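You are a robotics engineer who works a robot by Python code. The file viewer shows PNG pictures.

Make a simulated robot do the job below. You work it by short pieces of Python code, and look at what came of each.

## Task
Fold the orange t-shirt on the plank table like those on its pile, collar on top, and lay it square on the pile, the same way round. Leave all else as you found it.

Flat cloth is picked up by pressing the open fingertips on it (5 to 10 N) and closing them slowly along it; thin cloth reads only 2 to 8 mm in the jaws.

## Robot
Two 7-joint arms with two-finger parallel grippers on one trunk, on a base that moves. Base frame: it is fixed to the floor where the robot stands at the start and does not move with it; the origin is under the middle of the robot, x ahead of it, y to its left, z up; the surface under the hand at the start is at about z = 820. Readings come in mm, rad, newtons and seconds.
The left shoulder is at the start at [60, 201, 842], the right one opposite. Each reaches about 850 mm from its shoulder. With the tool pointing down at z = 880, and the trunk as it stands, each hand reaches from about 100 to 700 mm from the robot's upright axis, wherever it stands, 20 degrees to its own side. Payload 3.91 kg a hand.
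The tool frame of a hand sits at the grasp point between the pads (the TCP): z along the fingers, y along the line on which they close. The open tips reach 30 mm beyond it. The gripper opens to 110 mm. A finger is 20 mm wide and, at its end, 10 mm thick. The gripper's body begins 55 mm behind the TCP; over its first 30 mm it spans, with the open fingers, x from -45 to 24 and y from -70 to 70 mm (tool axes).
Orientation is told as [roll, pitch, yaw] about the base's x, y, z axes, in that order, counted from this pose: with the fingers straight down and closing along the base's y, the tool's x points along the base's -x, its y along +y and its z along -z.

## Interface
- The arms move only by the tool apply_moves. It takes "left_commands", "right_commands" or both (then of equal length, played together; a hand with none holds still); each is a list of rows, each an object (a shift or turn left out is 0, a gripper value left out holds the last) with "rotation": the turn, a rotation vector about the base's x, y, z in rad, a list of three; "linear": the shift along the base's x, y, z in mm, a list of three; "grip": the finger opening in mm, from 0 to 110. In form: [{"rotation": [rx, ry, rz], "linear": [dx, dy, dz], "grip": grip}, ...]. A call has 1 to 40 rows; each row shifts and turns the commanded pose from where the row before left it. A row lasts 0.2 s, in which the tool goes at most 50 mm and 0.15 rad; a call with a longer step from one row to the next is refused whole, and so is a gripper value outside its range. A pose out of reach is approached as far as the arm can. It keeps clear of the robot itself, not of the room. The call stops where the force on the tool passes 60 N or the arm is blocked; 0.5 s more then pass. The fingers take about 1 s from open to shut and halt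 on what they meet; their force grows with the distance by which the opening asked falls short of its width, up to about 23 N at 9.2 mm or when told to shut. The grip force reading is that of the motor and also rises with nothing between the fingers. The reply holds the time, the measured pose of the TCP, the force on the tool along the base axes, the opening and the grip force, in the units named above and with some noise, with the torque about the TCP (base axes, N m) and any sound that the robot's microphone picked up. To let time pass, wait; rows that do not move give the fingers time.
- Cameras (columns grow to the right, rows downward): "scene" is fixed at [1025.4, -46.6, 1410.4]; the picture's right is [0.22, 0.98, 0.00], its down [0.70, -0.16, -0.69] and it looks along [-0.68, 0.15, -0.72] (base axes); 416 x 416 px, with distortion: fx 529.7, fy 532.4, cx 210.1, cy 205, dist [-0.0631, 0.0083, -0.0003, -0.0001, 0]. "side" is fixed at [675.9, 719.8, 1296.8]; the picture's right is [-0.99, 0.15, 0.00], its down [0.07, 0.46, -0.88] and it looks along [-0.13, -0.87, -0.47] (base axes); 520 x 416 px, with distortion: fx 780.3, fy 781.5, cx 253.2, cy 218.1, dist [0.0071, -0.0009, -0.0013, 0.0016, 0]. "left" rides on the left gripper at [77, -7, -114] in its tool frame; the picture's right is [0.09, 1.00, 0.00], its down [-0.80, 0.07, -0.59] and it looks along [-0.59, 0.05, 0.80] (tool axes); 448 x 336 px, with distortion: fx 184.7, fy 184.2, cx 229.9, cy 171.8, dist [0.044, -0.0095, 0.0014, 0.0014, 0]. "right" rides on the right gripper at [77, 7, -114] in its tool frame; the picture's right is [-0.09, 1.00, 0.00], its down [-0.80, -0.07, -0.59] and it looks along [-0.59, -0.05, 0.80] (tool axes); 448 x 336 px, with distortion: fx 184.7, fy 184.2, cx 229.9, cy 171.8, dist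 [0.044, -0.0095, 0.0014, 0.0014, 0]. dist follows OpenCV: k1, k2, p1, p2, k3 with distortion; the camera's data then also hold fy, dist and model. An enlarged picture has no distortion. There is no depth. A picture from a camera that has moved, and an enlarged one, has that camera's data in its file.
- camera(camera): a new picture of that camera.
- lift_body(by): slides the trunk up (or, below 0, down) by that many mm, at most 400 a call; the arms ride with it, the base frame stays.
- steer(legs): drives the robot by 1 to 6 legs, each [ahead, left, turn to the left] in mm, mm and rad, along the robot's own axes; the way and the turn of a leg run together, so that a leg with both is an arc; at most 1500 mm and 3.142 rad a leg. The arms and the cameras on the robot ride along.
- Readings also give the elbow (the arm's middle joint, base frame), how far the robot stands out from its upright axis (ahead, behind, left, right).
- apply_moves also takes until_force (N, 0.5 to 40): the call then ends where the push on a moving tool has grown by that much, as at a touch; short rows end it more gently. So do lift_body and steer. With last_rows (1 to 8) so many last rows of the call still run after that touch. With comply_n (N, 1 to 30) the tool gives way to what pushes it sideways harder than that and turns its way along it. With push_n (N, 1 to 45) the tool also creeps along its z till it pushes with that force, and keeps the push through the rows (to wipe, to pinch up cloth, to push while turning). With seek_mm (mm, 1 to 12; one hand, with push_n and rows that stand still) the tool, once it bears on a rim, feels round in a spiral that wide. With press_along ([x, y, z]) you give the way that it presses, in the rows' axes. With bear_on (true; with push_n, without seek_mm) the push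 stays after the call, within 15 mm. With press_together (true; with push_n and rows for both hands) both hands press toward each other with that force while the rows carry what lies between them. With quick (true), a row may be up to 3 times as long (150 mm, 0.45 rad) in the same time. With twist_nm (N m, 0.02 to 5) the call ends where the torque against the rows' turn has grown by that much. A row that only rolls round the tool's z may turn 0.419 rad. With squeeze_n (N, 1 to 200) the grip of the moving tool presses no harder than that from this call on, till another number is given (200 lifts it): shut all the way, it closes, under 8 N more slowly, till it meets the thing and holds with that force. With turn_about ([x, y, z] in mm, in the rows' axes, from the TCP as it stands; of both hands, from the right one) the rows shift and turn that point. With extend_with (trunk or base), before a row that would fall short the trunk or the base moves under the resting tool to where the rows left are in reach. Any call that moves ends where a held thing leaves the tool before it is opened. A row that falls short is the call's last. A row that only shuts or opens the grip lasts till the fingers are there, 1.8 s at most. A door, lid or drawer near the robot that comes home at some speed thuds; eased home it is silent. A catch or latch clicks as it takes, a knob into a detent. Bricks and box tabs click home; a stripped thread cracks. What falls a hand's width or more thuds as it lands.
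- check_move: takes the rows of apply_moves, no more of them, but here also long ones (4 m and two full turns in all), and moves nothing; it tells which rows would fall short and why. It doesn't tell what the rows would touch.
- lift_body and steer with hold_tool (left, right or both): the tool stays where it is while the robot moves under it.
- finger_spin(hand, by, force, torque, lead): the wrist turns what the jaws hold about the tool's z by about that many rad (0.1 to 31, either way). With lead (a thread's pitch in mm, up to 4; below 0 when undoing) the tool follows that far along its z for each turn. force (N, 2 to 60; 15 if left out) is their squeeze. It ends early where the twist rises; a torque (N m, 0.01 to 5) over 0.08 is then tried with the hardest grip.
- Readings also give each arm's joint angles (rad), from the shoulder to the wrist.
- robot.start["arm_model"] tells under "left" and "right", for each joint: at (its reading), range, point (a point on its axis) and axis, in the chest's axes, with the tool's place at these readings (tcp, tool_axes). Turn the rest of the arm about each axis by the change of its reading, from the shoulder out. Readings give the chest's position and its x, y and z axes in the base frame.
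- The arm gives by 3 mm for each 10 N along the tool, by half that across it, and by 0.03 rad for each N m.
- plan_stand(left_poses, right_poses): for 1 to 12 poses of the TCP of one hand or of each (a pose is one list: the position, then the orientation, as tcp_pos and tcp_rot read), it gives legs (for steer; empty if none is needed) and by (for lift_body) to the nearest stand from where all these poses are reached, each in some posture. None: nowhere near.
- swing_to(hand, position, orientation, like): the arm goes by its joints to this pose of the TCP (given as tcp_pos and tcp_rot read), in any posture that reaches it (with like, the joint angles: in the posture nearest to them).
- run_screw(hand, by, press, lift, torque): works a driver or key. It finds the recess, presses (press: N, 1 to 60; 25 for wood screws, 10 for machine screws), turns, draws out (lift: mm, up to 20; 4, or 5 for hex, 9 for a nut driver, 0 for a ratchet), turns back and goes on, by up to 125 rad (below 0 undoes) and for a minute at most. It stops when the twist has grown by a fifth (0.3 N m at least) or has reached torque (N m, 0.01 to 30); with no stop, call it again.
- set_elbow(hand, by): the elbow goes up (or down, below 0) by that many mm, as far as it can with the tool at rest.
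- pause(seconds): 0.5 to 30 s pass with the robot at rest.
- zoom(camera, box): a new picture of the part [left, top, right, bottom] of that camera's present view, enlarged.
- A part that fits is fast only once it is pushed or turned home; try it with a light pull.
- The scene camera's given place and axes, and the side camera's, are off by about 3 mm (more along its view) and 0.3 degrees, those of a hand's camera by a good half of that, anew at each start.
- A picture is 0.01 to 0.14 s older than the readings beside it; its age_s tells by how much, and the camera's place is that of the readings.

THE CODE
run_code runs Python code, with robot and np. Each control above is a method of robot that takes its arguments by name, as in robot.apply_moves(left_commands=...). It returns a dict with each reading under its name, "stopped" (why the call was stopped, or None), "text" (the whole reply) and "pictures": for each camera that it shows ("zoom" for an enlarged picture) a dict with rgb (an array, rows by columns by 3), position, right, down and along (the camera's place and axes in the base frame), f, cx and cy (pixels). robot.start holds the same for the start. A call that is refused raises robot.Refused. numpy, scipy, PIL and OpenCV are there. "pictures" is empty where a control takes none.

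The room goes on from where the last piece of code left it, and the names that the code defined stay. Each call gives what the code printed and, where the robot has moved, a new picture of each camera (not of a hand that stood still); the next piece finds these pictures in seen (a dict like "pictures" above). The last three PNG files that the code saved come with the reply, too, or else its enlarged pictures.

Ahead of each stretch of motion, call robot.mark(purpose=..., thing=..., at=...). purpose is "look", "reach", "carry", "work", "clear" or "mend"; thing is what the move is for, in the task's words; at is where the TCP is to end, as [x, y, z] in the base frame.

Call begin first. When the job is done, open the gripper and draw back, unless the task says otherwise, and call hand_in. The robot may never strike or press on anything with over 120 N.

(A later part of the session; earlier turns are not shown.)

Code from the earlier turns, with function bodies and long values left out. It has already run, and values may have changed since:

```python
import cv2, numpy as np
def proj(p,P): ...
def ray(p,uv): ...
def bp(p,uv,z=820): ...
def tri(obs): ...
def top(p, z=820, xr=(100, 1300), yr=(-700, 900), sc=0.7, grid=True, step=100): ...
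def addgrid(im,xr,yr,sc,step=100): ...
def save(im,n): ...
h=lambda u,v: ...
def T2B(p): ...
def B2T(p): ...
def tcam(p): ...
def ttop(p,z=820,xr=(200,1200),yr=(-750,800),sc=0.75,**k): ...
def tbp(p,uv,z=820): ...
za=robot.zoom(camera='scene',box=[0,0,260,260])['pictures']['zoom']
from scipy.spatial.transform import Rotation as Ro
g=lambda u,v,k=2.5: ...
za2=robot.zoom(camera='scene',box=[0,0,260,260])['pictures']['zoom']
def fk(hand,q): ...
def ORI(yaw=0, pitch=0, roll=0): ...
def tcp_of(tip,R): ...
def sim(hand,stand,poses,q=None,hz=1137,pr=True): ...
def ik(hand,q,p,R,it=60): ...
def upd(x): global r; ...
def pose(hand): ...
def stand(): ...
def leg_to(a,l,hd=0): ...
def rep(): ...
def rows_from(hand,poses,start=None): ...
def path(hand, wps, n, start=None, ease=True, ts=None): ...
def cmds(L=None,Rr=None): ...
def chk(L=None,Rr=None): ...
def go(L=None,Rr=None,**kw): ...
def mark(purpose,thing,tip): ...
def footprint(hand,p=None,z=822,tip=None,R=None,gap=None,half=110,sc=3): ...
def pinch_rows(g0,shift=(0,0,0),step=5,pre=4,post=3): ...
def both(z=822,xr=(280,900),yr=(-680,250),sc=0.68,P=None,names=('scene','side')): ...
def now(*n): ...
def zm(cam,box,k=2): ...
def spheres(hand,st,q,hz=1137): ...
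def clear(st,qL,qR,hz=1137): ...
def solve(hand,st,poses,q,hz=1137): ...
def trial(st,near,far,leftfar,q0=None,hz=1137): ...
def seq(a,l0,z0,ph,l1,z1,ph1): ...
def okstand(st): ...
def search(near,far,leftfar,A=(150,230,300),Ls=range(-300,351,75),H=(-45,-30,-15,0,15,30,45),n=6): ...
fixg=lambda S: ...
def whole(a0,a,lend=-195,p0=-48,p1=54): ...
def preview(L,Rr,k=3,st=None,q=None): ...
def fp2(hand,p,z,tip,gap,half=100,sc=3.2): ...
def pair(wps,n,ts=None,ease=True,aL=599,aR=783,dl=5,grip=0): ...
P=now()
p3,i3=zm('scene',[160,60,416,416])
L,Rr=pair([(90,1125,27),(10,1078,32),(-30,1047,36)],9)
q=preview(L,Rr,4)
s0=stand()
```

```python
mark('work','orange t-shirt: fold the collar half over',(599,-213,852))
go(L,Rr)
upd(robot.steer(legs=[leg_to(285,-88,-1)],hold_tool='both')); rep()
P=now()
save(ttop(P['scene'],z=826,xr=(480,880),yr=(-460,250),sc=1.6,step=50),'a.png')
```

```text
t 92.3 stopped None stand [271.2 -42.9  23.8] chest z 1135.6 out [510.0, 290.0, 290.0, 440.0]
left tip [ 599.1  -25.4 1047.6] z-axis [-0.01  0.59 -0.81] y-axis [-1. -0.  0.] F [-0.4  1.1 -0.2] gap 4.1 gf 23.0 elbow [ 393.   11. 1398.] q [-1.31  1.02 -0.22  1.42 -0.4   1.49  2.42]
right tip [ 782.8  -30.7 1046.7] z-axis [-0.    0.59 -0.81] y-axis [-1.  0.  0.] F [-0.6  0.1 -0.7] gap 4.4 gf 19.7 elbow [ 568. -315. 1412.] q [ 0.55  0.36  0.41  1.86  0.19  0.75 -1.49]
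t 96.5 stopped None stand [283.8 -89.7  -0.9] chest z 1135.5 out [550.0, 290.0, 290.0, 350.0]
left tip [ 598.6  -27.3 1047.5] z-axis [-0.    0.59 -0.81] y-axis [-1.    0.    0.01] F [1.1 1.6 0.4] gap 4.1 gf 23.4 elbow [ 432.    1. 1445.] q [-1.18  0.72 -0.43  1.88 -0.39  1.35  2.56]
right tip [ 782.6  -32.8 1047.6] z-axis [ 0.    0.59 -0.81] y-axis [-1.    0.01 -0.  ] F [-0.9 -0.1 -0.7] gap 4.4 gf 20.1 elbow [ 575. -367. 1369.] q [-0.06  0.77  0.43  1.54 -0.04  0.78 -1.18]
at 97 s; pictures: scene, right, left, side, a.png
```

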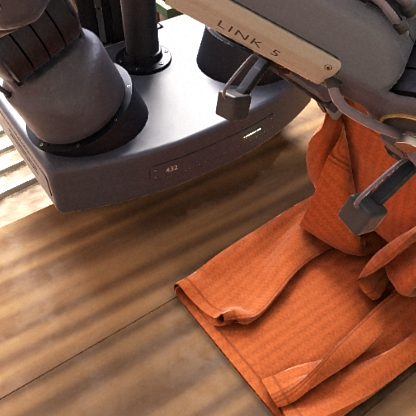

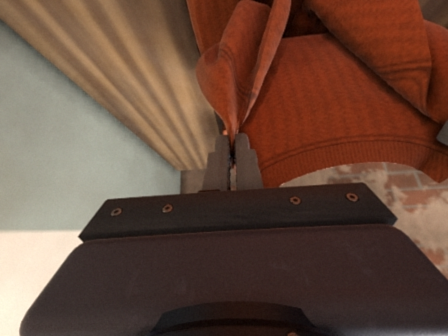

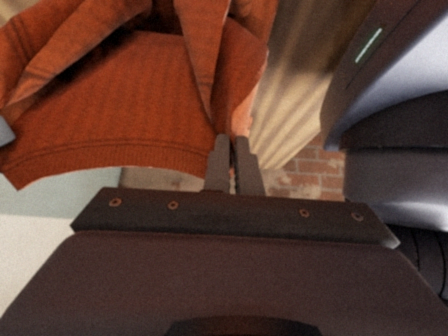

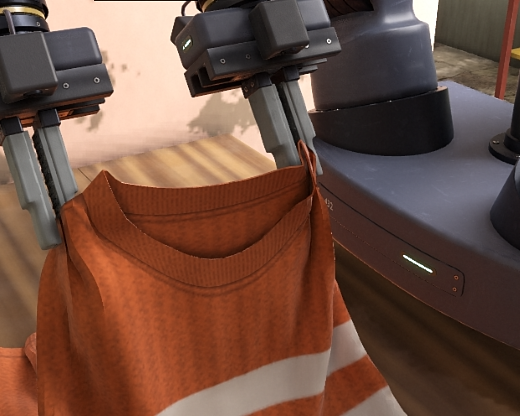

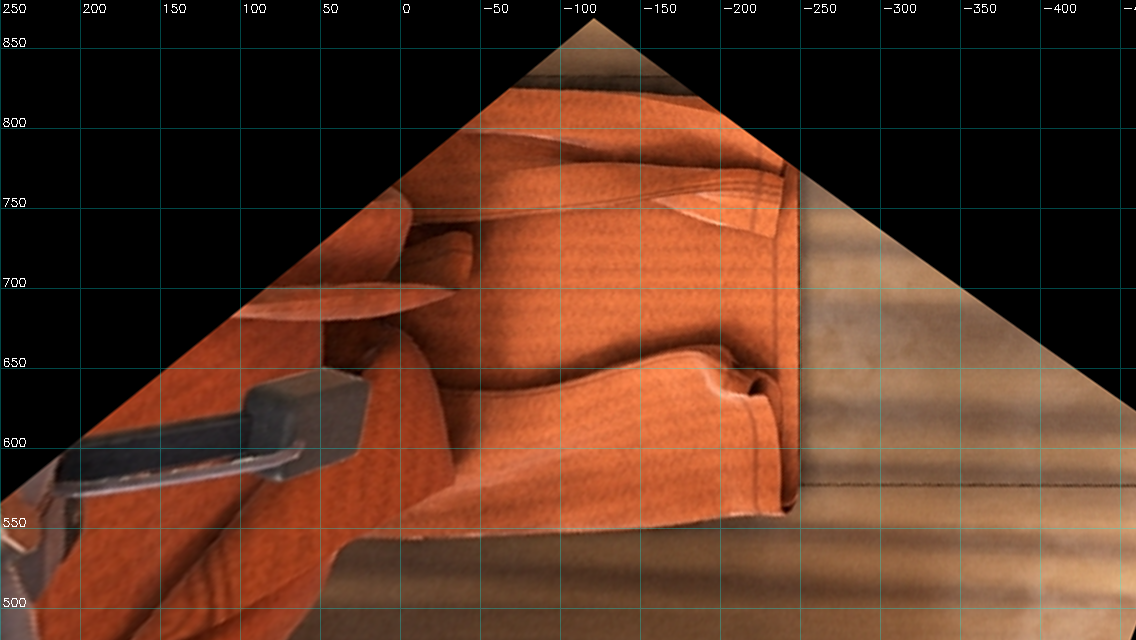

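```python
p3,i3=zm('scene',[236,90,416,360],2.2); save(i3,'a.png')
p1,i1=zm('left',[0,0,300,200]); p2,i2=zm('right',[160,0,448,200]); save(np.hstack([i2,i1]),'b.png')
```

```text
at 97 s; pictures: a.png, b.png
```

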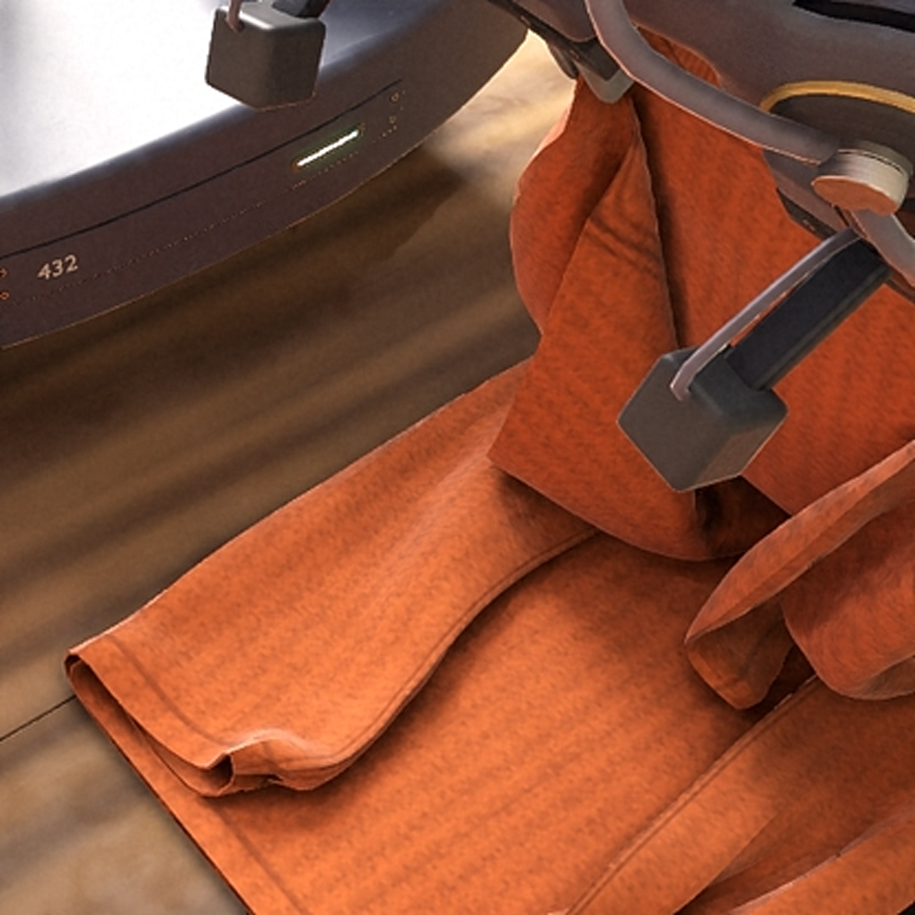

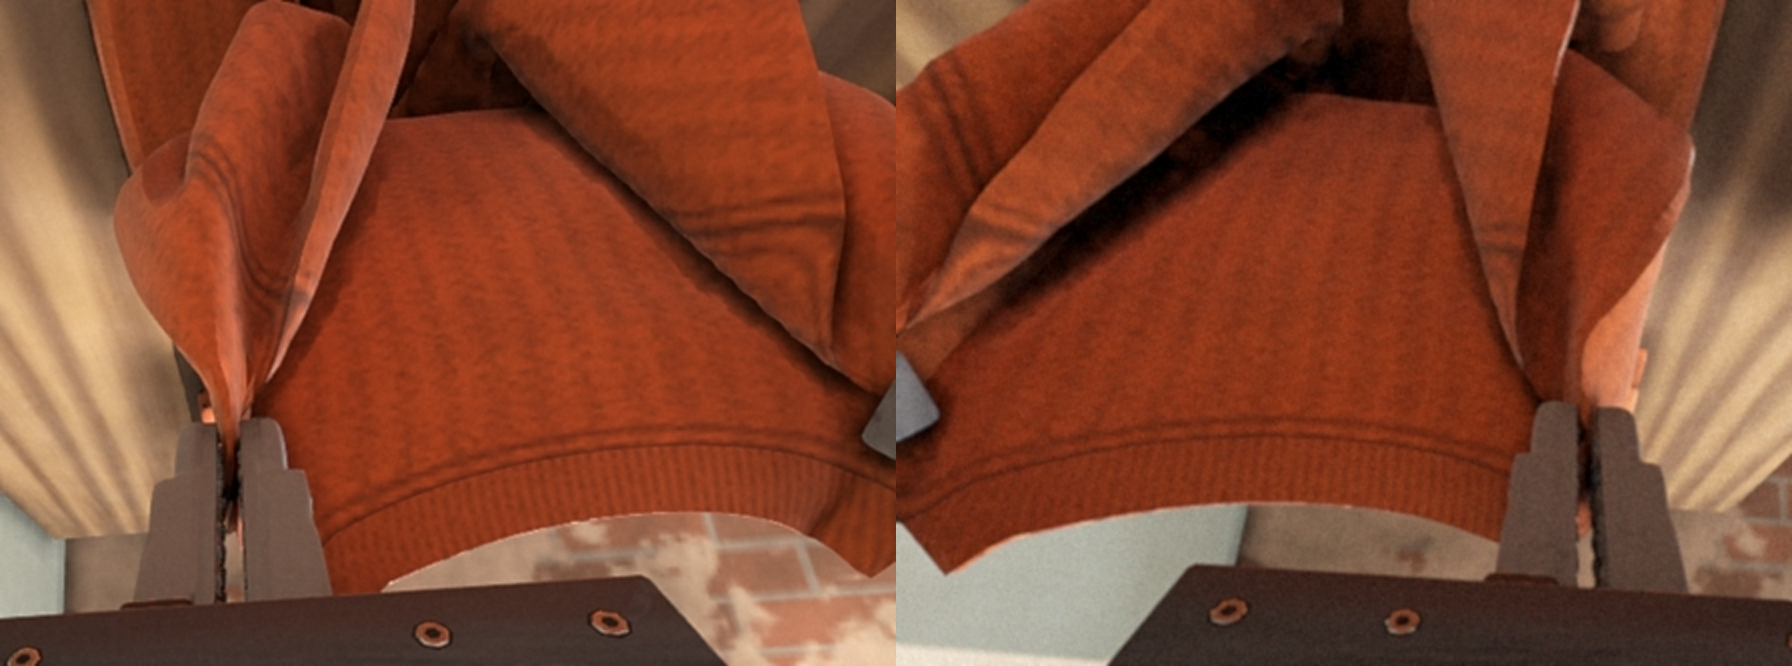

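```python
L,Rr=pair([(-92,995,42),(-160,925,49),(-205,872,54)],11)
chk(L,Rr)
go(L,Rr)
P=now()
p4,i4=zm('side',[0,150,400,416]); save(i4,'a.png')
```

```text
left_commands 11 max step 28.6 0.034
right_commands 11 max step 28.5 0.034
every row is in reach
t 99.5 stopped None stand [283.8 -89.7  -0.9] chest z 1135.6 out [560.0, 290.0, 290.0, 520.0]
left tip [ 598.7 -200.1  871.5] z-axis [ 0.    0.81 -0.59] y-axis [-1.  0.  0.] F [0.9 2.2 0.8] gap 4.1 gf 22.8 elbow [ 469. -195. 1220.] q [-1.19  1.64 -0.31  1.   -0.23  1.68  2.72]
right tip [ 782.2 -205.   871.9] z-axis [ 0.    0.81 -0.58] y-axis [-1.  0. -0.] F [-0.9  0.5 -0.3] gap 4.4 gf 19.8 elbow [ 575. -530. 1202.] q [ 0.7   1.14  0.62  1.54  0.    0.78 -1.92]
at 101 s; pictures: scene, right, left, side, a.png
```

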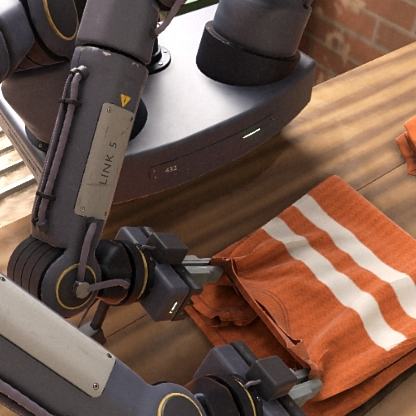

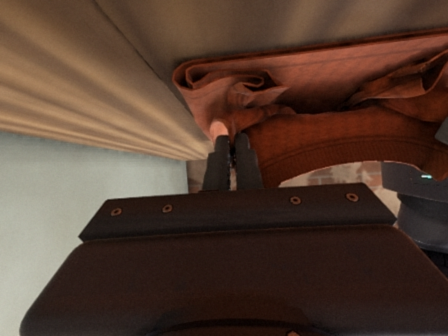

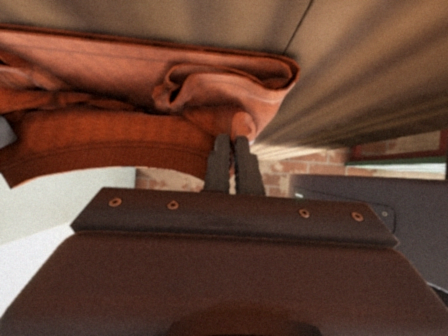

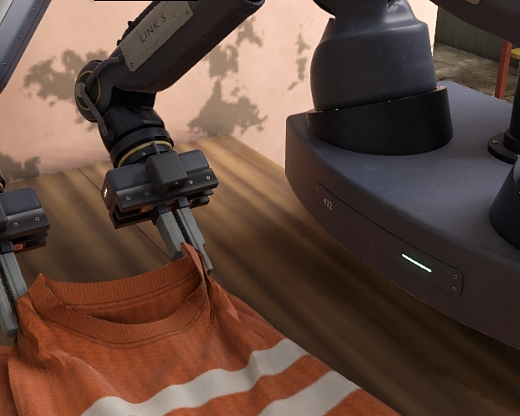

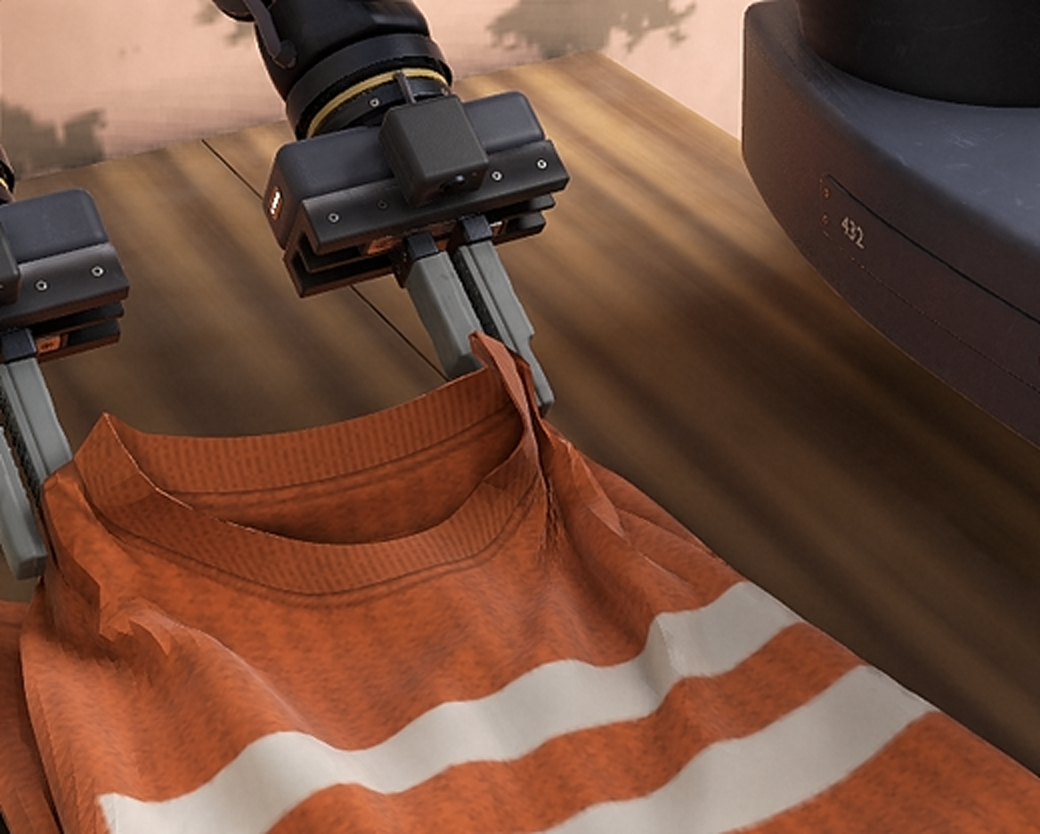

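```python
save(ttop(P['scene'],z=840,xr=(480,880),yr=(-360,250),sc=1.8,step=50),'a.png')
p3,i3=zm('scene',[170,160,416,416],2.2); save(i3,'b.png')
```

```text
at 101 s; pictures: a.png, b.png
```

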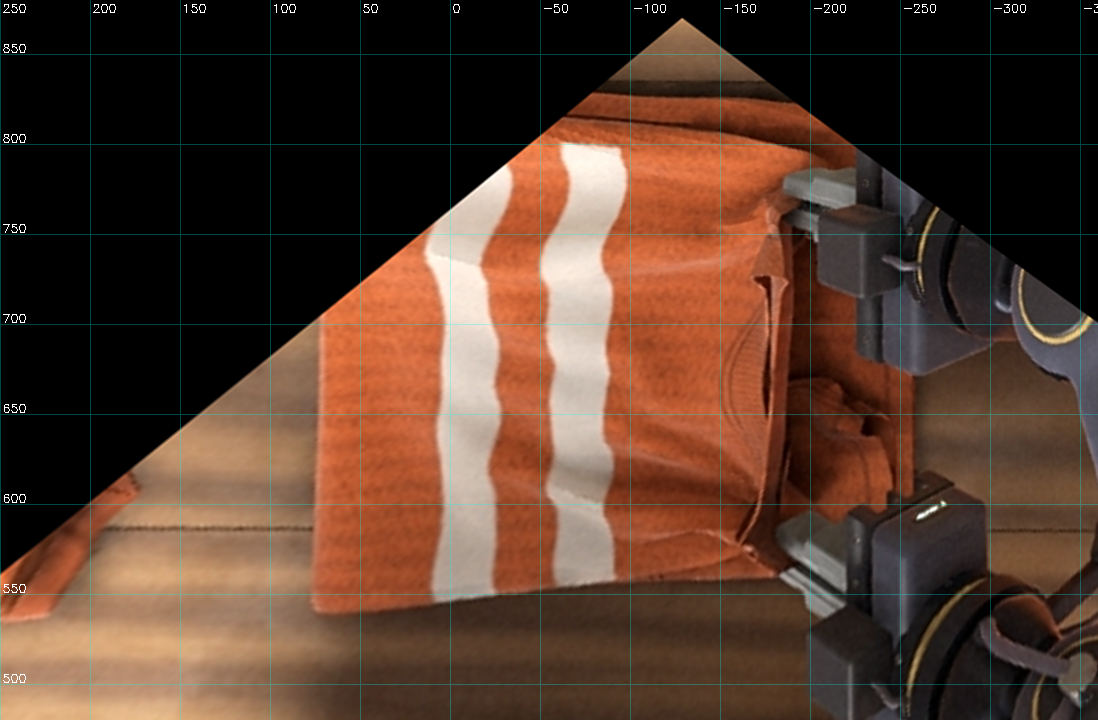

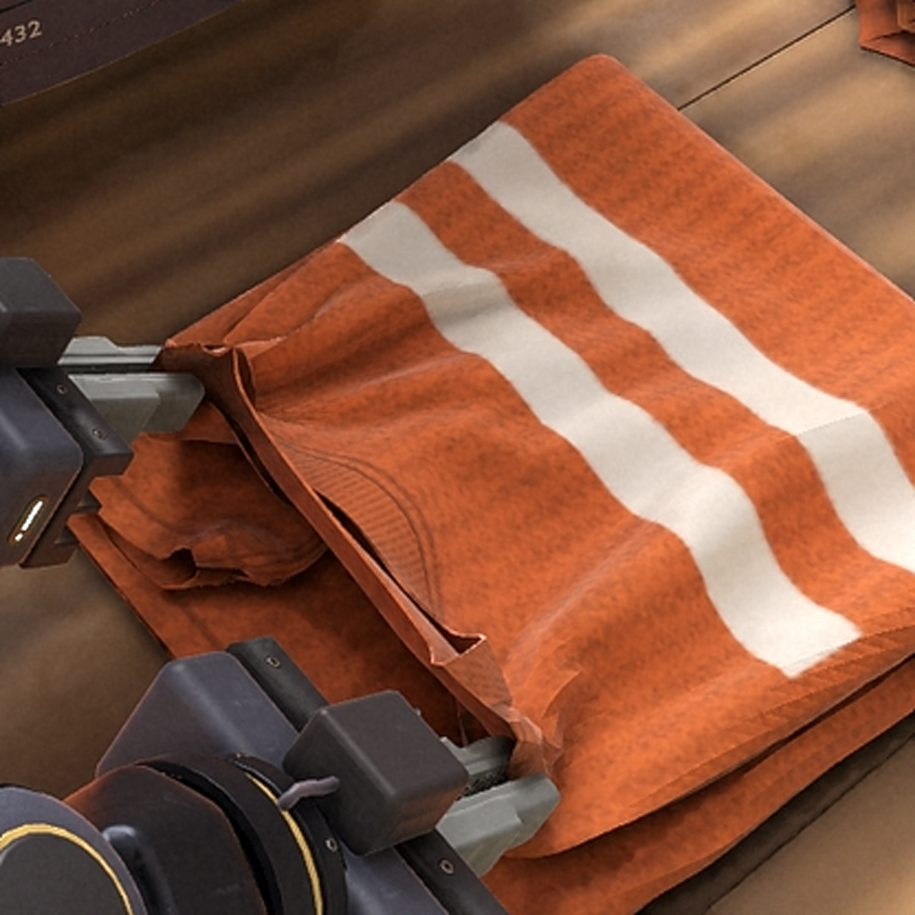

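```python
L,Rr=pair([(-222,858,58)],4)
L2=path('left',[((590,-222,858),ORI(90,0,58),22),((585,-245,860),ORI(90,0,55),34),((585,-275,900),ORI(90,0,40),40)],9,start=L[-1][:2],ts=[0,.3,.6,1],ease=False)
R2=path('right',[((792,-227,858),ORI(90,0,58),22),((797,-250,860),ORI(90,0,55),34),((797,-275,900),ORI(90,0,40),40)],9,start=Rr[-1][:2],ts=[0,.3,.6,1],ease=False)
chk(L+L2,Rr+R2); preview(L+L2,Rr+R2,2)
```

```text
left_commands 13 max step 18.8 0.073
right_commands 13 max step 18.2 0.073
every row is in reach
0 0 0 (35, 58, 85) [-1.18  1.69 -0.31  0.93 -0.23  1.72  2.71] [ 0.71  1.16  0.62  1.5   0.    0.81 -1.94]
2 0 0 (33, 51, 78) [-1.17  1.77 -0.32  0.8  -0.24  1.81  2.7 ] [ 0.74  1.2   0.63  1.46  0.01  0.85 -1.98]
4 0 0 (37, 50, 74) [-1.17  1.8  -0.31  0.76 -0.23  1.84  2.71] [ 0.75  1.22  0.63  1.43  0.01  0.88 -2.  ]
6 0 0 (32, 52, 71) [-1.18  1.8  -0.31  0.75 -0.23  1.85  2.72] [ 0.74  1.22  0.63  1.4   0.    0.9  -1.99]
8 0 0 (29, 51, 72) [-1.19  1.81 -0.3   0.68 -0.21  1.87  2.72] [ 0.74  1.2   0.61  1.38 -0.01  0.93 -1.98]
10 0 0 (20, 60, 88) [-1.19  1.73 -0.27  0.75 -0.19  1.77  2.73] [ 0.69  1.1   0.56  1.42 -0.05  0.9  -1.91]
12 0 0 (12, 77, 100) [-1.21  1.58 -0.25  0.86 -0.16  1.66  2.73] [ 0.61  0.96  0.5   1.48 -0.1   0.88 -1.8 ]
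at 101 s; pictures: scene, side
```

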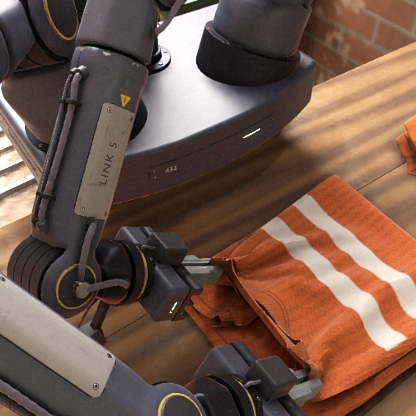

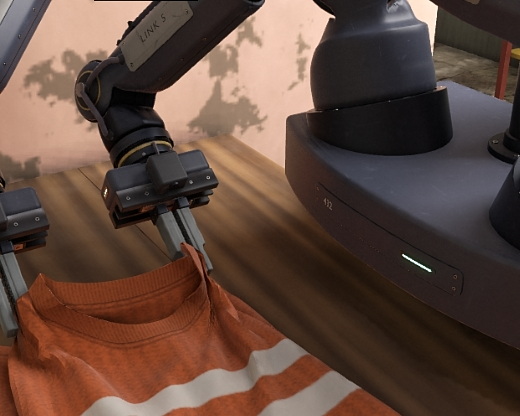

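```python
mark('work','orange t-shirt: fold the collar half over',(599,-217,858))
go(L,Rr)
mark('clear','orange t-shirt: shoulders',(560,-262,868))
L2=path('left',[((590,-221,858),ORI(90,0,58),22),((578,-240,860),ORI(90,0,55),30),((556,-262,870),ORI(90,0,48),30)],8,ts=[0,.35,.65,1],ease=False)
R2=path('right',[((792,-226,858),ORI(90,0,58),22),((802,-245,860),ORI(90,0,55),30),((818,-262,870),ORI(90,0,48),30)],8,ts=[0,.35,.65,1],ease=False)
chk(L2,R2); preview(L2,R2,2)
go(L2,R2)
p4,i4=zm('side',[0,150,400,416]); save(i4,'a.png')
p3,i3=zm('scene',[170,160,416,416],2.2); save(i3,'b.png')
```

```text
t 101.9 stopped None stand [283.8 -89.7  -0.9] chest z 1135.6 out [560.0, 290.0, 290.0, 530.0]
left tip [ 599.5 -216.6  858.5] z-axis [-0.    0.85 -0.53] y-axis [-1.   -0.   -0.01] F [1.1 2.1 0.9] gap 4.1 gf 22.7 elbow [ 470. -203. 1176.] q [-1.18  1.78 -0.32  0.79 -0.23  1.82  2.72]
right tip [ 783.6 -221.7  857.8] z-axis [-0.    0.84 -0.54] y-axis [-1. -0.  0.] F [-0.9  0.8 -0.1] gap 4.4 gf 19.9 elbow [ 569. -541. 1177.] q [ 0.75  1.2   0.63  1.47  0.    0.85 -1.99]
left_commands 8 max step 12.7 0.044
right_commands 8 max step 10.1 0.044
every row is in reach
1 0 0 (35, 51, 73) [-1.18  1.8  -0.31  0.76 -0.23  1.84  2.71] [ 0.75  1.22  0.63  1.42  0.    0.89 -1.99]
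3 0 0 (28, 53, 70) [-1.19  1.79 -0.3   0.75 -0.22  1.84  2.73] [ 0.73  1.21  0.62  1.39 -0.    0.91 -1.98]
5 0 0 (15, 58, 70) [-1.21  1.77 -0.28  0.75 -0.19  1.81  2.75] [ 0.71  1.18  0.59  1.35 -0.03  0.93 -1.95]
7 0 0 (-6, 69, 71) [-1.25  1.7  -0.25  0.82 -0.16  1.74  2.78] [ 0.65  1.13  0.55  1.33 -0.06  0.94 -1.89]
t 105.1 stopped None stand [283.8 -89.7  -0.9] chest z 1135.6 out [590.0, 290.0, 290.0, 510.0]
left tip [ 555.6 -262.   869.8] z-axis [-0.    0.74 -0.67] y-axis [-1.  0.  0.] F [0.5 1.7 0.4] gap 29.4 gf 0.0 elbow [ 446. -205. 1210.] q [-1.26  1.68 -0.25  0.86 -0.15  1.73  2.78]
right tip [ 817.8 -261.5  870.1] z-axis [ 0.    0.75 -0.66] y-axis [-1.  0. -0.] F [-0.2  0.5 -0.4] gap 29.7 gf 0.1 elbow [ 579. -524. 1211.] q [ 0.66  1.12  0.56  1.36 -0.05  0.92 -1.89]
at 105 s; pictures: scene, right, left, side, a.png, b.png
```

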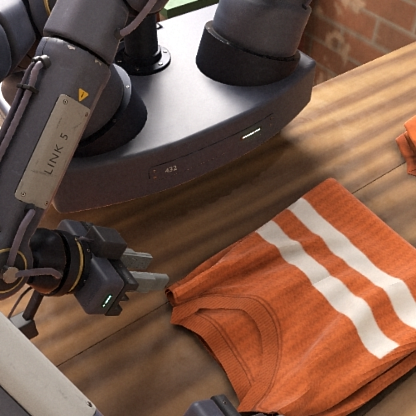

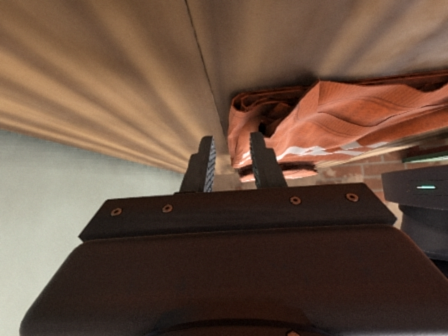

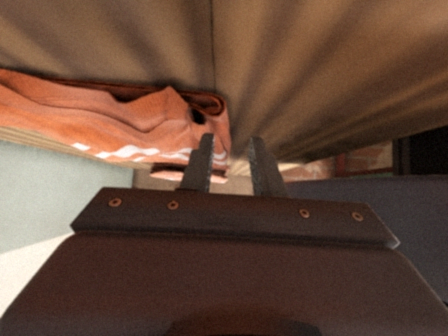

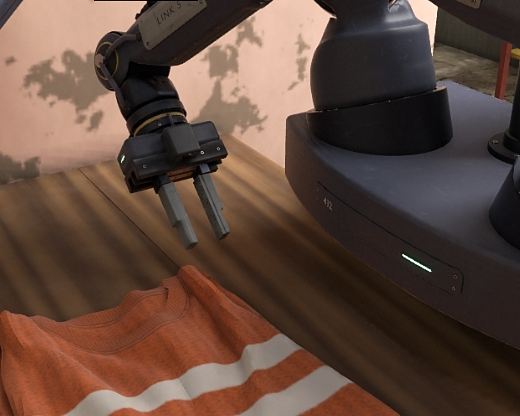

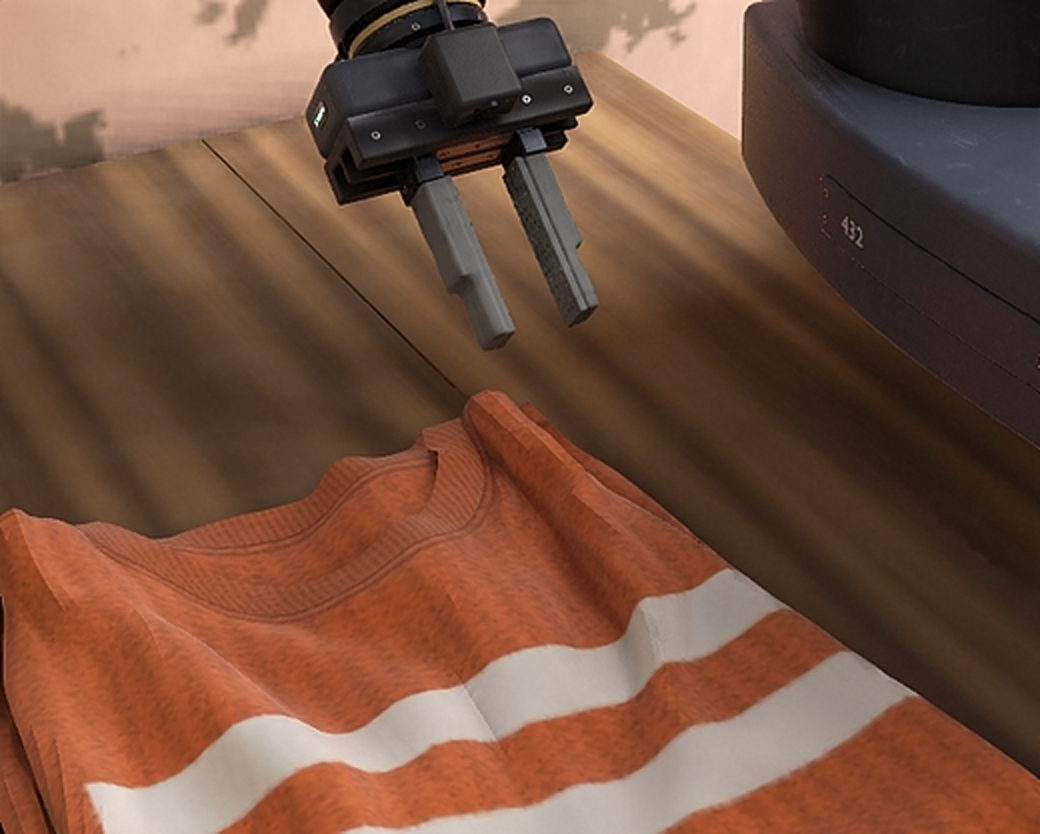

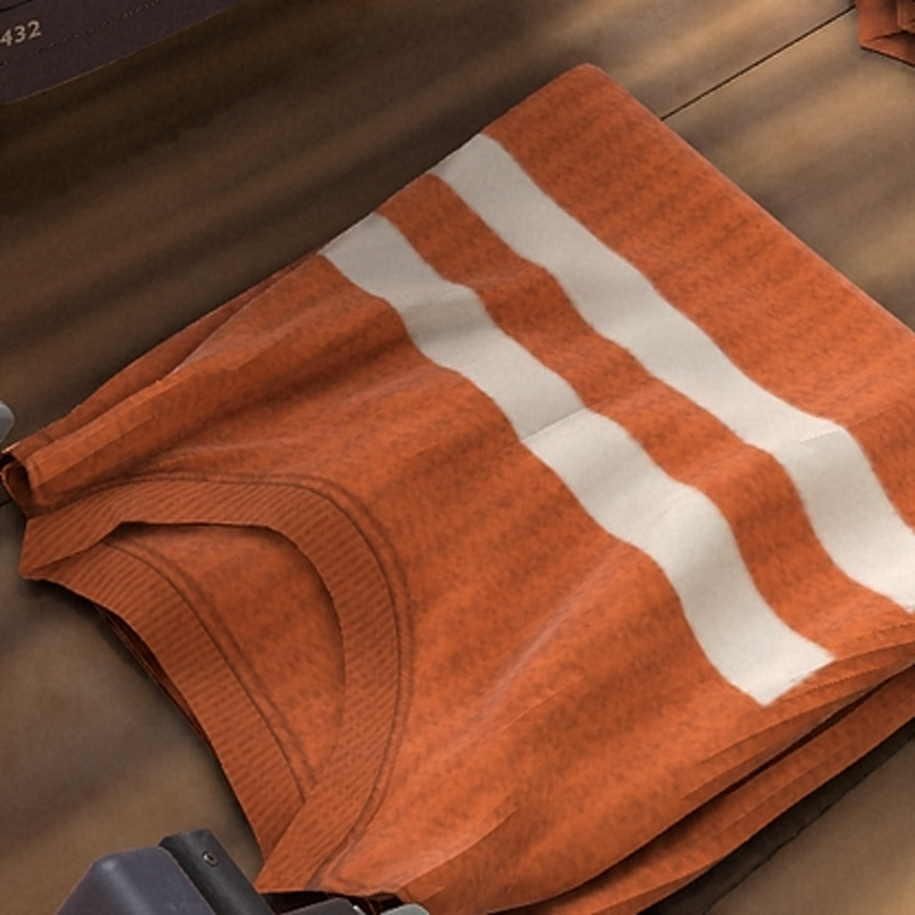

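```python
def pick(a): return [((a,50,950),ORI(0,0,-14)),((a,50,828),ORI(0,0,-14)),((a,35,1000),ORI(0,0,-5)),((a,20,1190),ORI(0,0,0))]
def lay(a): return [((a,195,1185),ORI(0,0,0)),((a,370,1070),ORI(0,0,5)),((a,521,886),ORI(0,0,8)),((a,545,960),ORI(0,0,0))]
print('pick'); search(pick(568),pick(797),False,A=(200,230,260,290),Ls=range(-120,121,40),H=(10,18,26,34),n=6)
print('lay'); search(lay(562),lay(791),False,A=(230,260,290,310),Ls=range(80,301,40),H=(10,18,26,34),n=8)
```

```text
pick
   (58, (260, -120, 34), [48, 246, 96], 0.45, 1.53)
   (np.float64(54.0), (290, -120, 34), [58, 246, 73], 0.37, 1.5)
   (np.float64(52.0), (260, -120, 26), [47, 246, 92], 0.36, 1.58)
   (52, (260, -80, 34), [42, 246, 72], 0.41, 1.5)
   (50, (230, -120, 34), [40, 246, 120], 0.53, 1.58)
   (np.float64(49.99999999999999), (230, -120, 18), [40, 246, 112], 0.35, 1.73)
lay
   (53, (290, 160, 34), [49, 73, 165], 0.63, 1.47)
   (53, (310, 120, 34), [65, 73, 173], 0.61, 1.56)
   (53, (310, 160, 26), [53, 73, 144], 0.52, 1.49)
   (53, (310, 160, 34), [57, 73, 151], 0.59, 1.45)
   (50, (310, 200, 18), [40, 73, 97], 0.45, 1.46)
   (48, (260, 160, 34), [38, 73, 186], 0.68, 1.49)
   (46, (310, 200, 26), [44, 66, 114], 0.52, 1.45)
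   (43, (290, 200, 26), [37, 63, 128], 0.55, 1.46)
at 105 s; pictures: none, as the robot has not moved
```

```python
print('green table far leg foot',tbp(za2,[h(262,320)],0),'ladder',tbp(za2,[h(335,470),h(105,255),h(0,630)],20))
for z in (700,750,800,850): print(z,tbp(za,[h(538,40),h(490,8),h(715,0)],z).tolist())
d=ray(tcam(za2),[h(603,215),h(607,455)]); o=B2T(za2['position'])
for z in (0,200,400): print('near green leg, if its visible low end were at z',z,(o+d[1]*(z-o[2])/d[1][2]).round())
print('brick wall foot',tbp(za2,[h(630,292),h(745,390)],0))
```

```text
green table far leg foot [[-1078.1   259.6    -0. ]] ladder [[ -689.    176.8    20. ]
 [-1341.8   133.     20. ]
 [ -658.3  -280.3    20. ]]
700 [[-339.1, 312.5, 700.0], [-420.7, 310.9, 700.0], [-309.7, 493.4, 700.0]]
750 [[-250.2, 259.1, 750.0], [-326.0, 257.6, 750.0], [-222.8, 427.3, 750.0]]
800 [[-161.2, 205.7, 800.0], [-231.3, 204.3, 800.0], [-136.0, 361.2, 800.0]]
850 [[-72.3, 152.4, 850.0], [-136.6, 151.1, 850.0], [-49.1, 295.1, 850.0]]
near green leg, if its visible low end were at z 0 [-528.  493.    0.]
near green leg, if its visible low end were at z 200 [-322.  360.  200.]
near green leg, if its visible low end were at z 400 [-116.  227.  400.]
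brick wall foot [[-823.1  735.3    0. ]
 [-533.4  728.4    0. ]]
at 105 s; pictures: none, as the robot has not moved
```

```python
def remap(tip,R,sfrom,sto):
    A=Ro.from_euler('z',sfrom[2],degrees=True).as_matrix(); B=Ro.from_euler('z',sto[2],degrees=True).as_matrix(); M=B@A.T
    return M@(np.array(tip,float)-[sfrom[0],sfrom[1],0])+[sto[0],sto[1],0],M@R
S4=(270,-90,28); s0=stand()
hl=remap((568,30,1010),ORI(0,0,-10),S4,s0); hr=remap((797,30,1010),ORI(0,0,-10),S4,s0); print(hl[0],hr[0])
L=path('left',[((572,-235,925),ORI(70,0,34),36),(hl[0],hl[1],58)],20,ts=[0,.25,1],ease=False)
Rr=path('right',[((812,-262,925),ORI(70,0,34),36),(hr[0],hr[1],58)],20,ts=[0,.25,1],ease=False)
chk(L,Rr); preview(L,Rr,2);
```

```text
[ 602.70371565 -128.41536831 1010.        ] [ 803.26339356 -238.9450729  1010.        ]
left_commands 20 max step 15.1 0.124
right_commands 20 max step 13.5 0.124
every row is in reach
1 0 0 (-1, 84, 75) [-1.24  1.54 -0.23  1.02 -0.18  1.6   2.64] [ 0.58  1.01  0.49  1.41 -0.04  0.89 -1.69]
3 0 0 (9, 105, 73) [-1.21  1.4  -0.19  1.18 -0.21  1.49  2.51] [ 0.49  0.91  0.41  1.46 -0.05  0.88 -1.48]
5 0 0 (20, 127, 68) [-1.18  1.27 -0.16  1.33 -0.27  1.37  2.35] [ 0.39  0.82  0.32  1.52 -0.05  0.83 -1.25]
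7 0 0 (28, 152, 66) [-1.16  1.14 -0.12  1.48 -0.35  1.23  2.17] [ 0.27  0.73  0.21  1.6  -0.05  0.75 -0.97]
9 0 0 (41, 183, 67) [-1.1   1.01 -0.07  1.63 -0.42  1.11  1.98] [ 0.1   0.67  0.08  1.64 -0.07  0.71 -0.66]
11 0 0 (55, 216, 67) [-1.02  0.88 -0.01  1.75 -0.48  1.01  1.77] [-0.08  0.64 -0.07  1.65 -0.12  0.73 -0.33]
13 0 0 (65, 249, 80) [-0.91  0.77  0.06  1.85 -0.51  0.92  1.52] [-0.25  0.65 -0.21  1.63 -0.16  0.79 -0.01]
15 0 0 (64, 247, 95) [-0.75  0.68  0.15  1.92 -0.51  0.86  1.23] [-0.39  0.69 -0.32  1.57 -0.18  0.89  0.28]
17 0 0 (64, 240, 110) [-0.57  0.62  0.26  1.96 -0.47  0.83  0.9 ] [-0.48  0.76 -0.4   1.48 -0.18  1.03  0.53]
19 0 0 (65, 220, 125) [-0.37  0.59  0.37  1.97 -0.4   0.84  0.54] [-0.54  0.84 -0.47  1.38 -0.15  1.17  0.75]
at 105 s; pictures: scene, side
```

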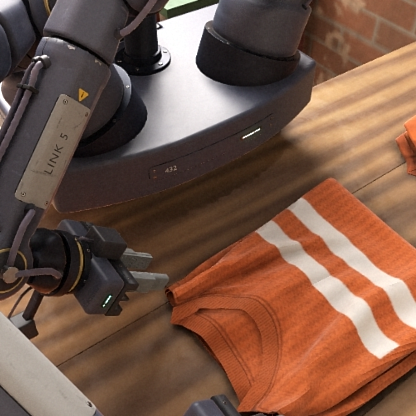

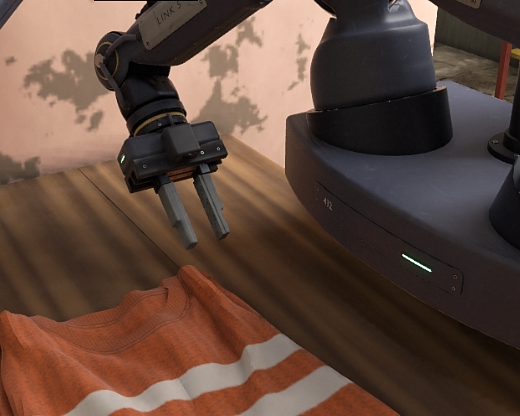

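```python
mark('reach','folded orange t-shirt: its fold',(568,30,1010))
go(L,Rr)
Pa=now()
upd(robot.steer(legs=[leg_to(*S4)])); rep()
P=now()
save(np.hstack([ttop(Pa['left'],z=845,xr=(480,900),yr=(-340,200),sc=1.5,step=50),ttop(Pa['right'],z=845,xr=(480,900),yr=(-340,200),sc=1.5,step=50)]),'a.png')
save(np.hstack([ttop(P['left'],z=845,xr=(480,900),yr=(-240,300),sc=1.5,step=50),ttop(P['right'],z=845,xr=(480,900),yr=(-240,300),sc=1.5,step=50)]),'b.png')
save(ttop(P['scene'],z=845,xr=(480,880),yr=(-360,250),sc=1.8,step=50),'c.png')
```

```text
t 110.3 stopped None stand [283.8 -89.7  -0.9] chest z 1135.9 out [590.0, 290.0, 310.0, 300.0]
left tip [ 602.7 -127.5 1010.5] z-axis [-0.08 -0.15 -0.98] y-axis [ 0.48  0.86 -0.18] F [ 0.4 -0.3  0.3] gap 58.4 gf 0.0 elbow [ 521.  143. 1424.] q [-0.36  0.58  0.39  1.99 -0.41  0.85  0.55]
right tip [ 803.7 -239.6 1010.3] z-axis [-0.09 -0.15 -0.98] y-axis [ 0.47  0.86 -0.18] F [-0.2  0.4  0.1] gap 56.8 gf 0.0 elbow [ 554. -253. 1396.] q [-0.55  0.83 -0.48  1.39 -0.14  1.18  0.75]
t 112.0 stopped None stand [271.6 -92.4  28.1] chest z 1135.9 out [590.0, 290.0, 310.0, 300.0]
left tip [ 566.1   30.7 1010.6] z-axis [ 0.   -0.18 -0.98] y-axis [ 0.    0.98 -0.18] F [ 0.4 -0.2  0. ] gap 58.4 gf 0.1 elbow [ 364.  227. 1424.] q [-0.36  0.58  0.39  1.99 -0.41  0.84  0.55]
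right tip [ 796.3   30.1 1010.5] z-axis [-0.   -0.18 -0.98] y-axis [-0.    0.98 -0.18] F [-0.3  0.2  0.2] gap 56.8 gf 0.1 elbow [ 585. -102. 1396.] q [-0.55  0.83 -0.48  1.39 -0.14  1.18  0.75]
at 112 s; pictures: scene, right, left, side, a.png, b.png, c.png
```

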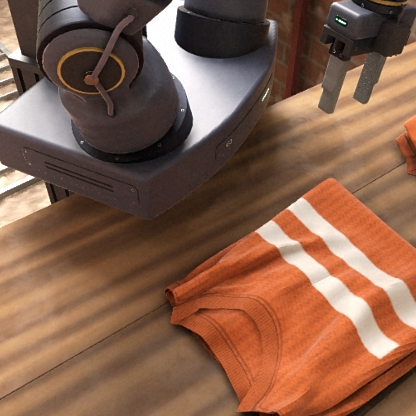

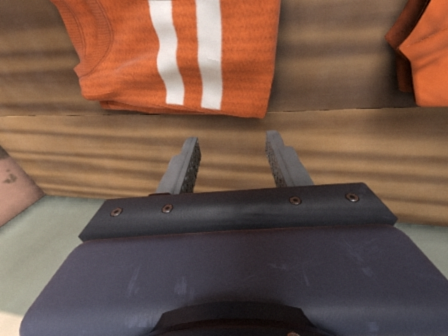

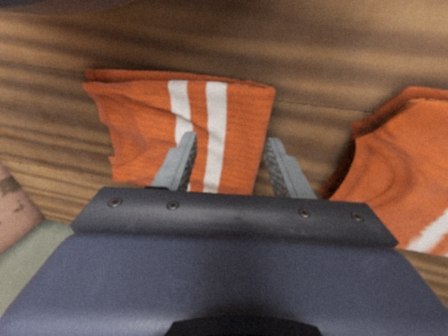

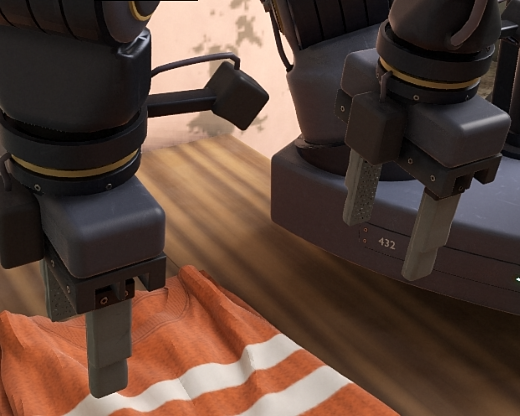

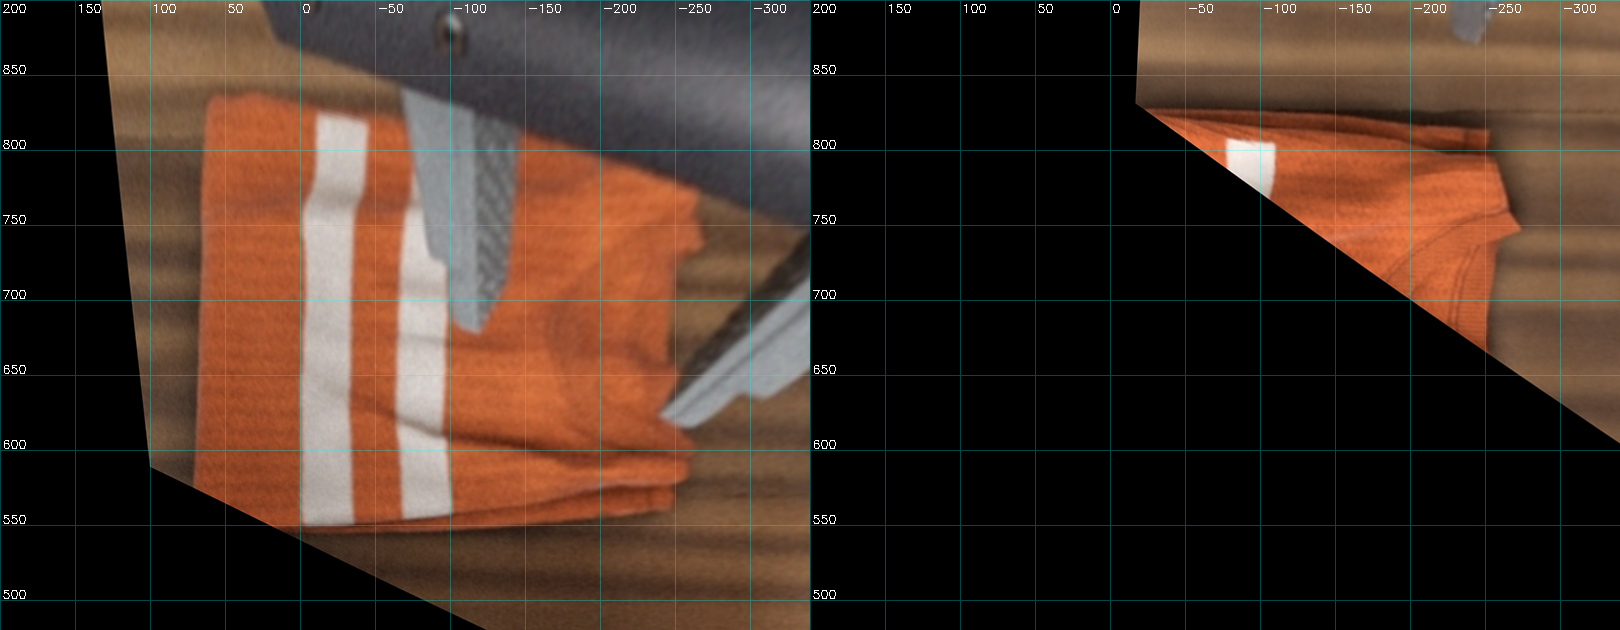

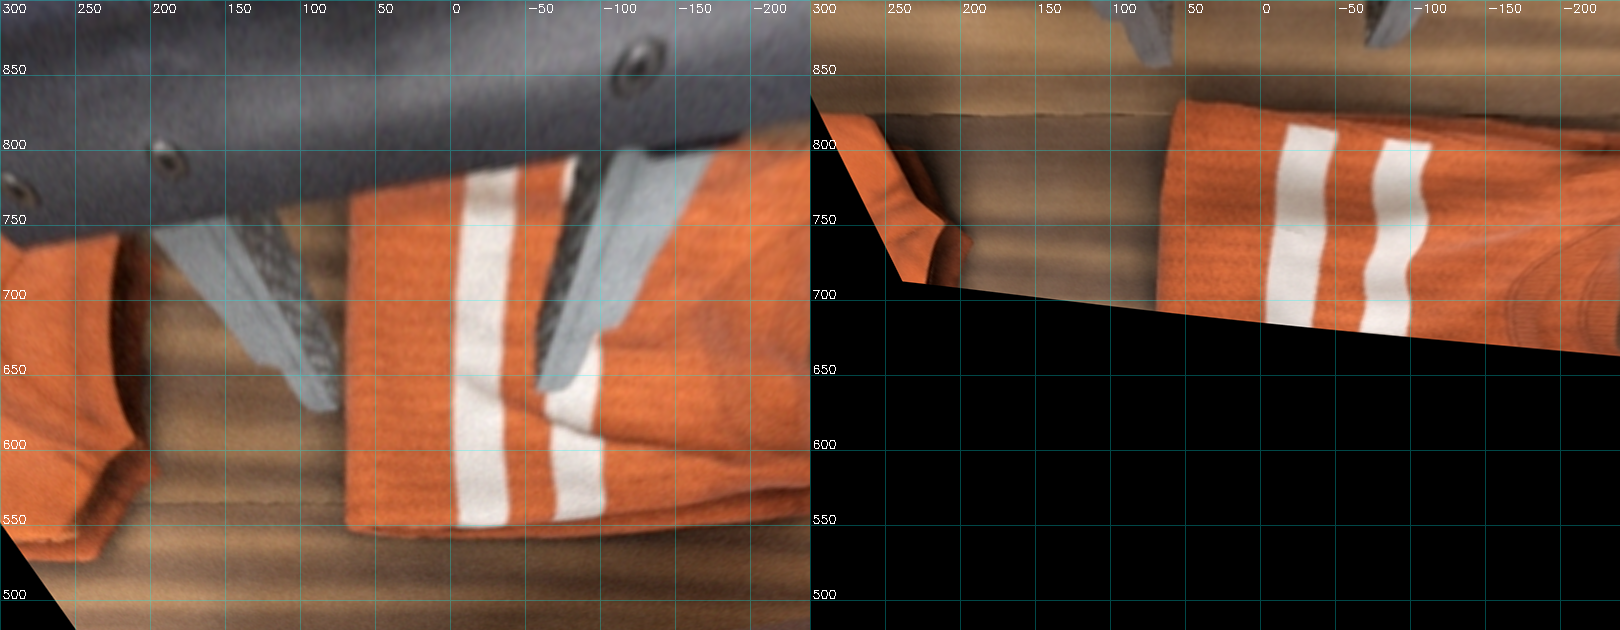

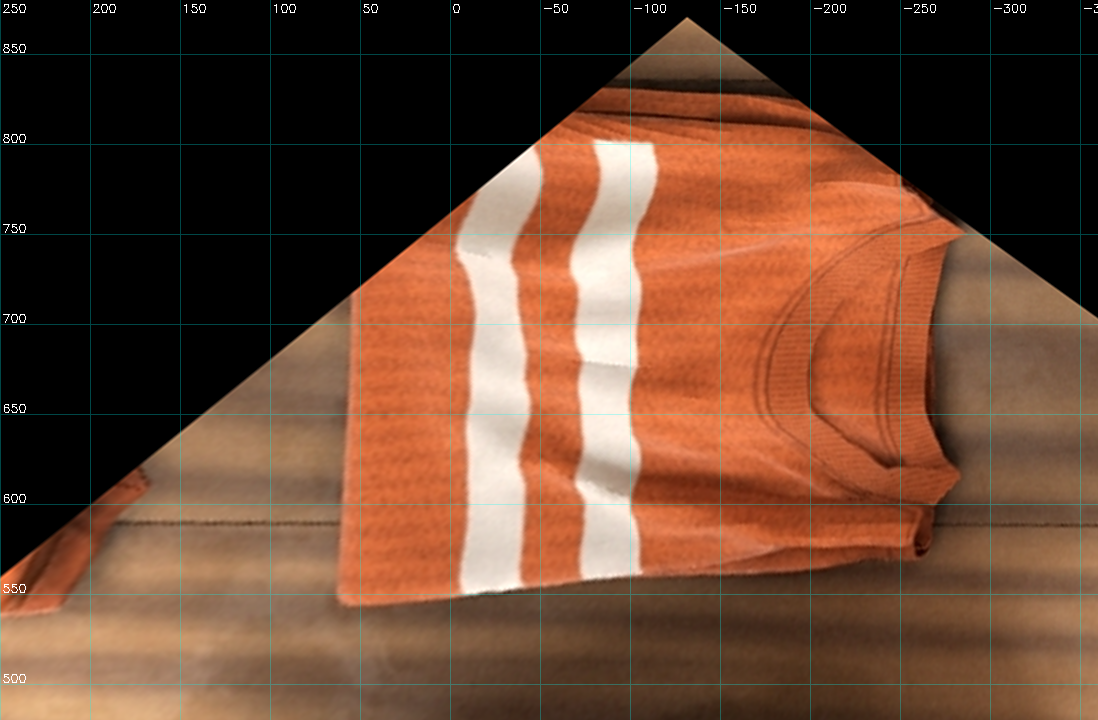

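```python
mark('reach','folded orange t-shirt: its fold',(576,45,868))
L=path('left',[((576,45,868),ORI(0,0,-11),62)],6); Rr=path('right',[((801,36,868),ORI(0,0,-11),62)],6)
chk(L,Rr); go(L,Rr)
P=now('left','right')
save(np.hstack([footprint('left',P['left'],z=838),footprint('right',P['right'],z=838)]),'a.png')
```

```text
left_commands 6 max step 28.8 0.003
right_commands 6 max step 28.6 0.002
every row is in reach
t 114.5 stopped None stand [271.6 -92.4  28.1] chest z 1135.9 out [600.0, 290.0, 290.0, 300.0]
left tip [577.   44.7 867.4] z-axis [ 0.   -0.19 -0.98] y-axis [ 0.    0.98 -0.19] F [ 0.2 -0.2  0.3] gap 61.4 gf 0.2 elbow [ 460.  214. 1361.] q [-0.37  0.92  0.17  2.01 -0.61  0.45  0.58]
right tip [801.5  36.9 867.9] z-axis [-0.   -0.19 -0.98] y-axis [-0.    0.98 -0.19] F [-0.1  0.  -0.1] gap 62.8 gf 0.1 elbow [ 626.  -51. 1324.] q [-0.44  1.1  -0.44  1.4  -0.12  0.89  0.78]
at 114 s; pictures: scene, right, left, side, a.png
```

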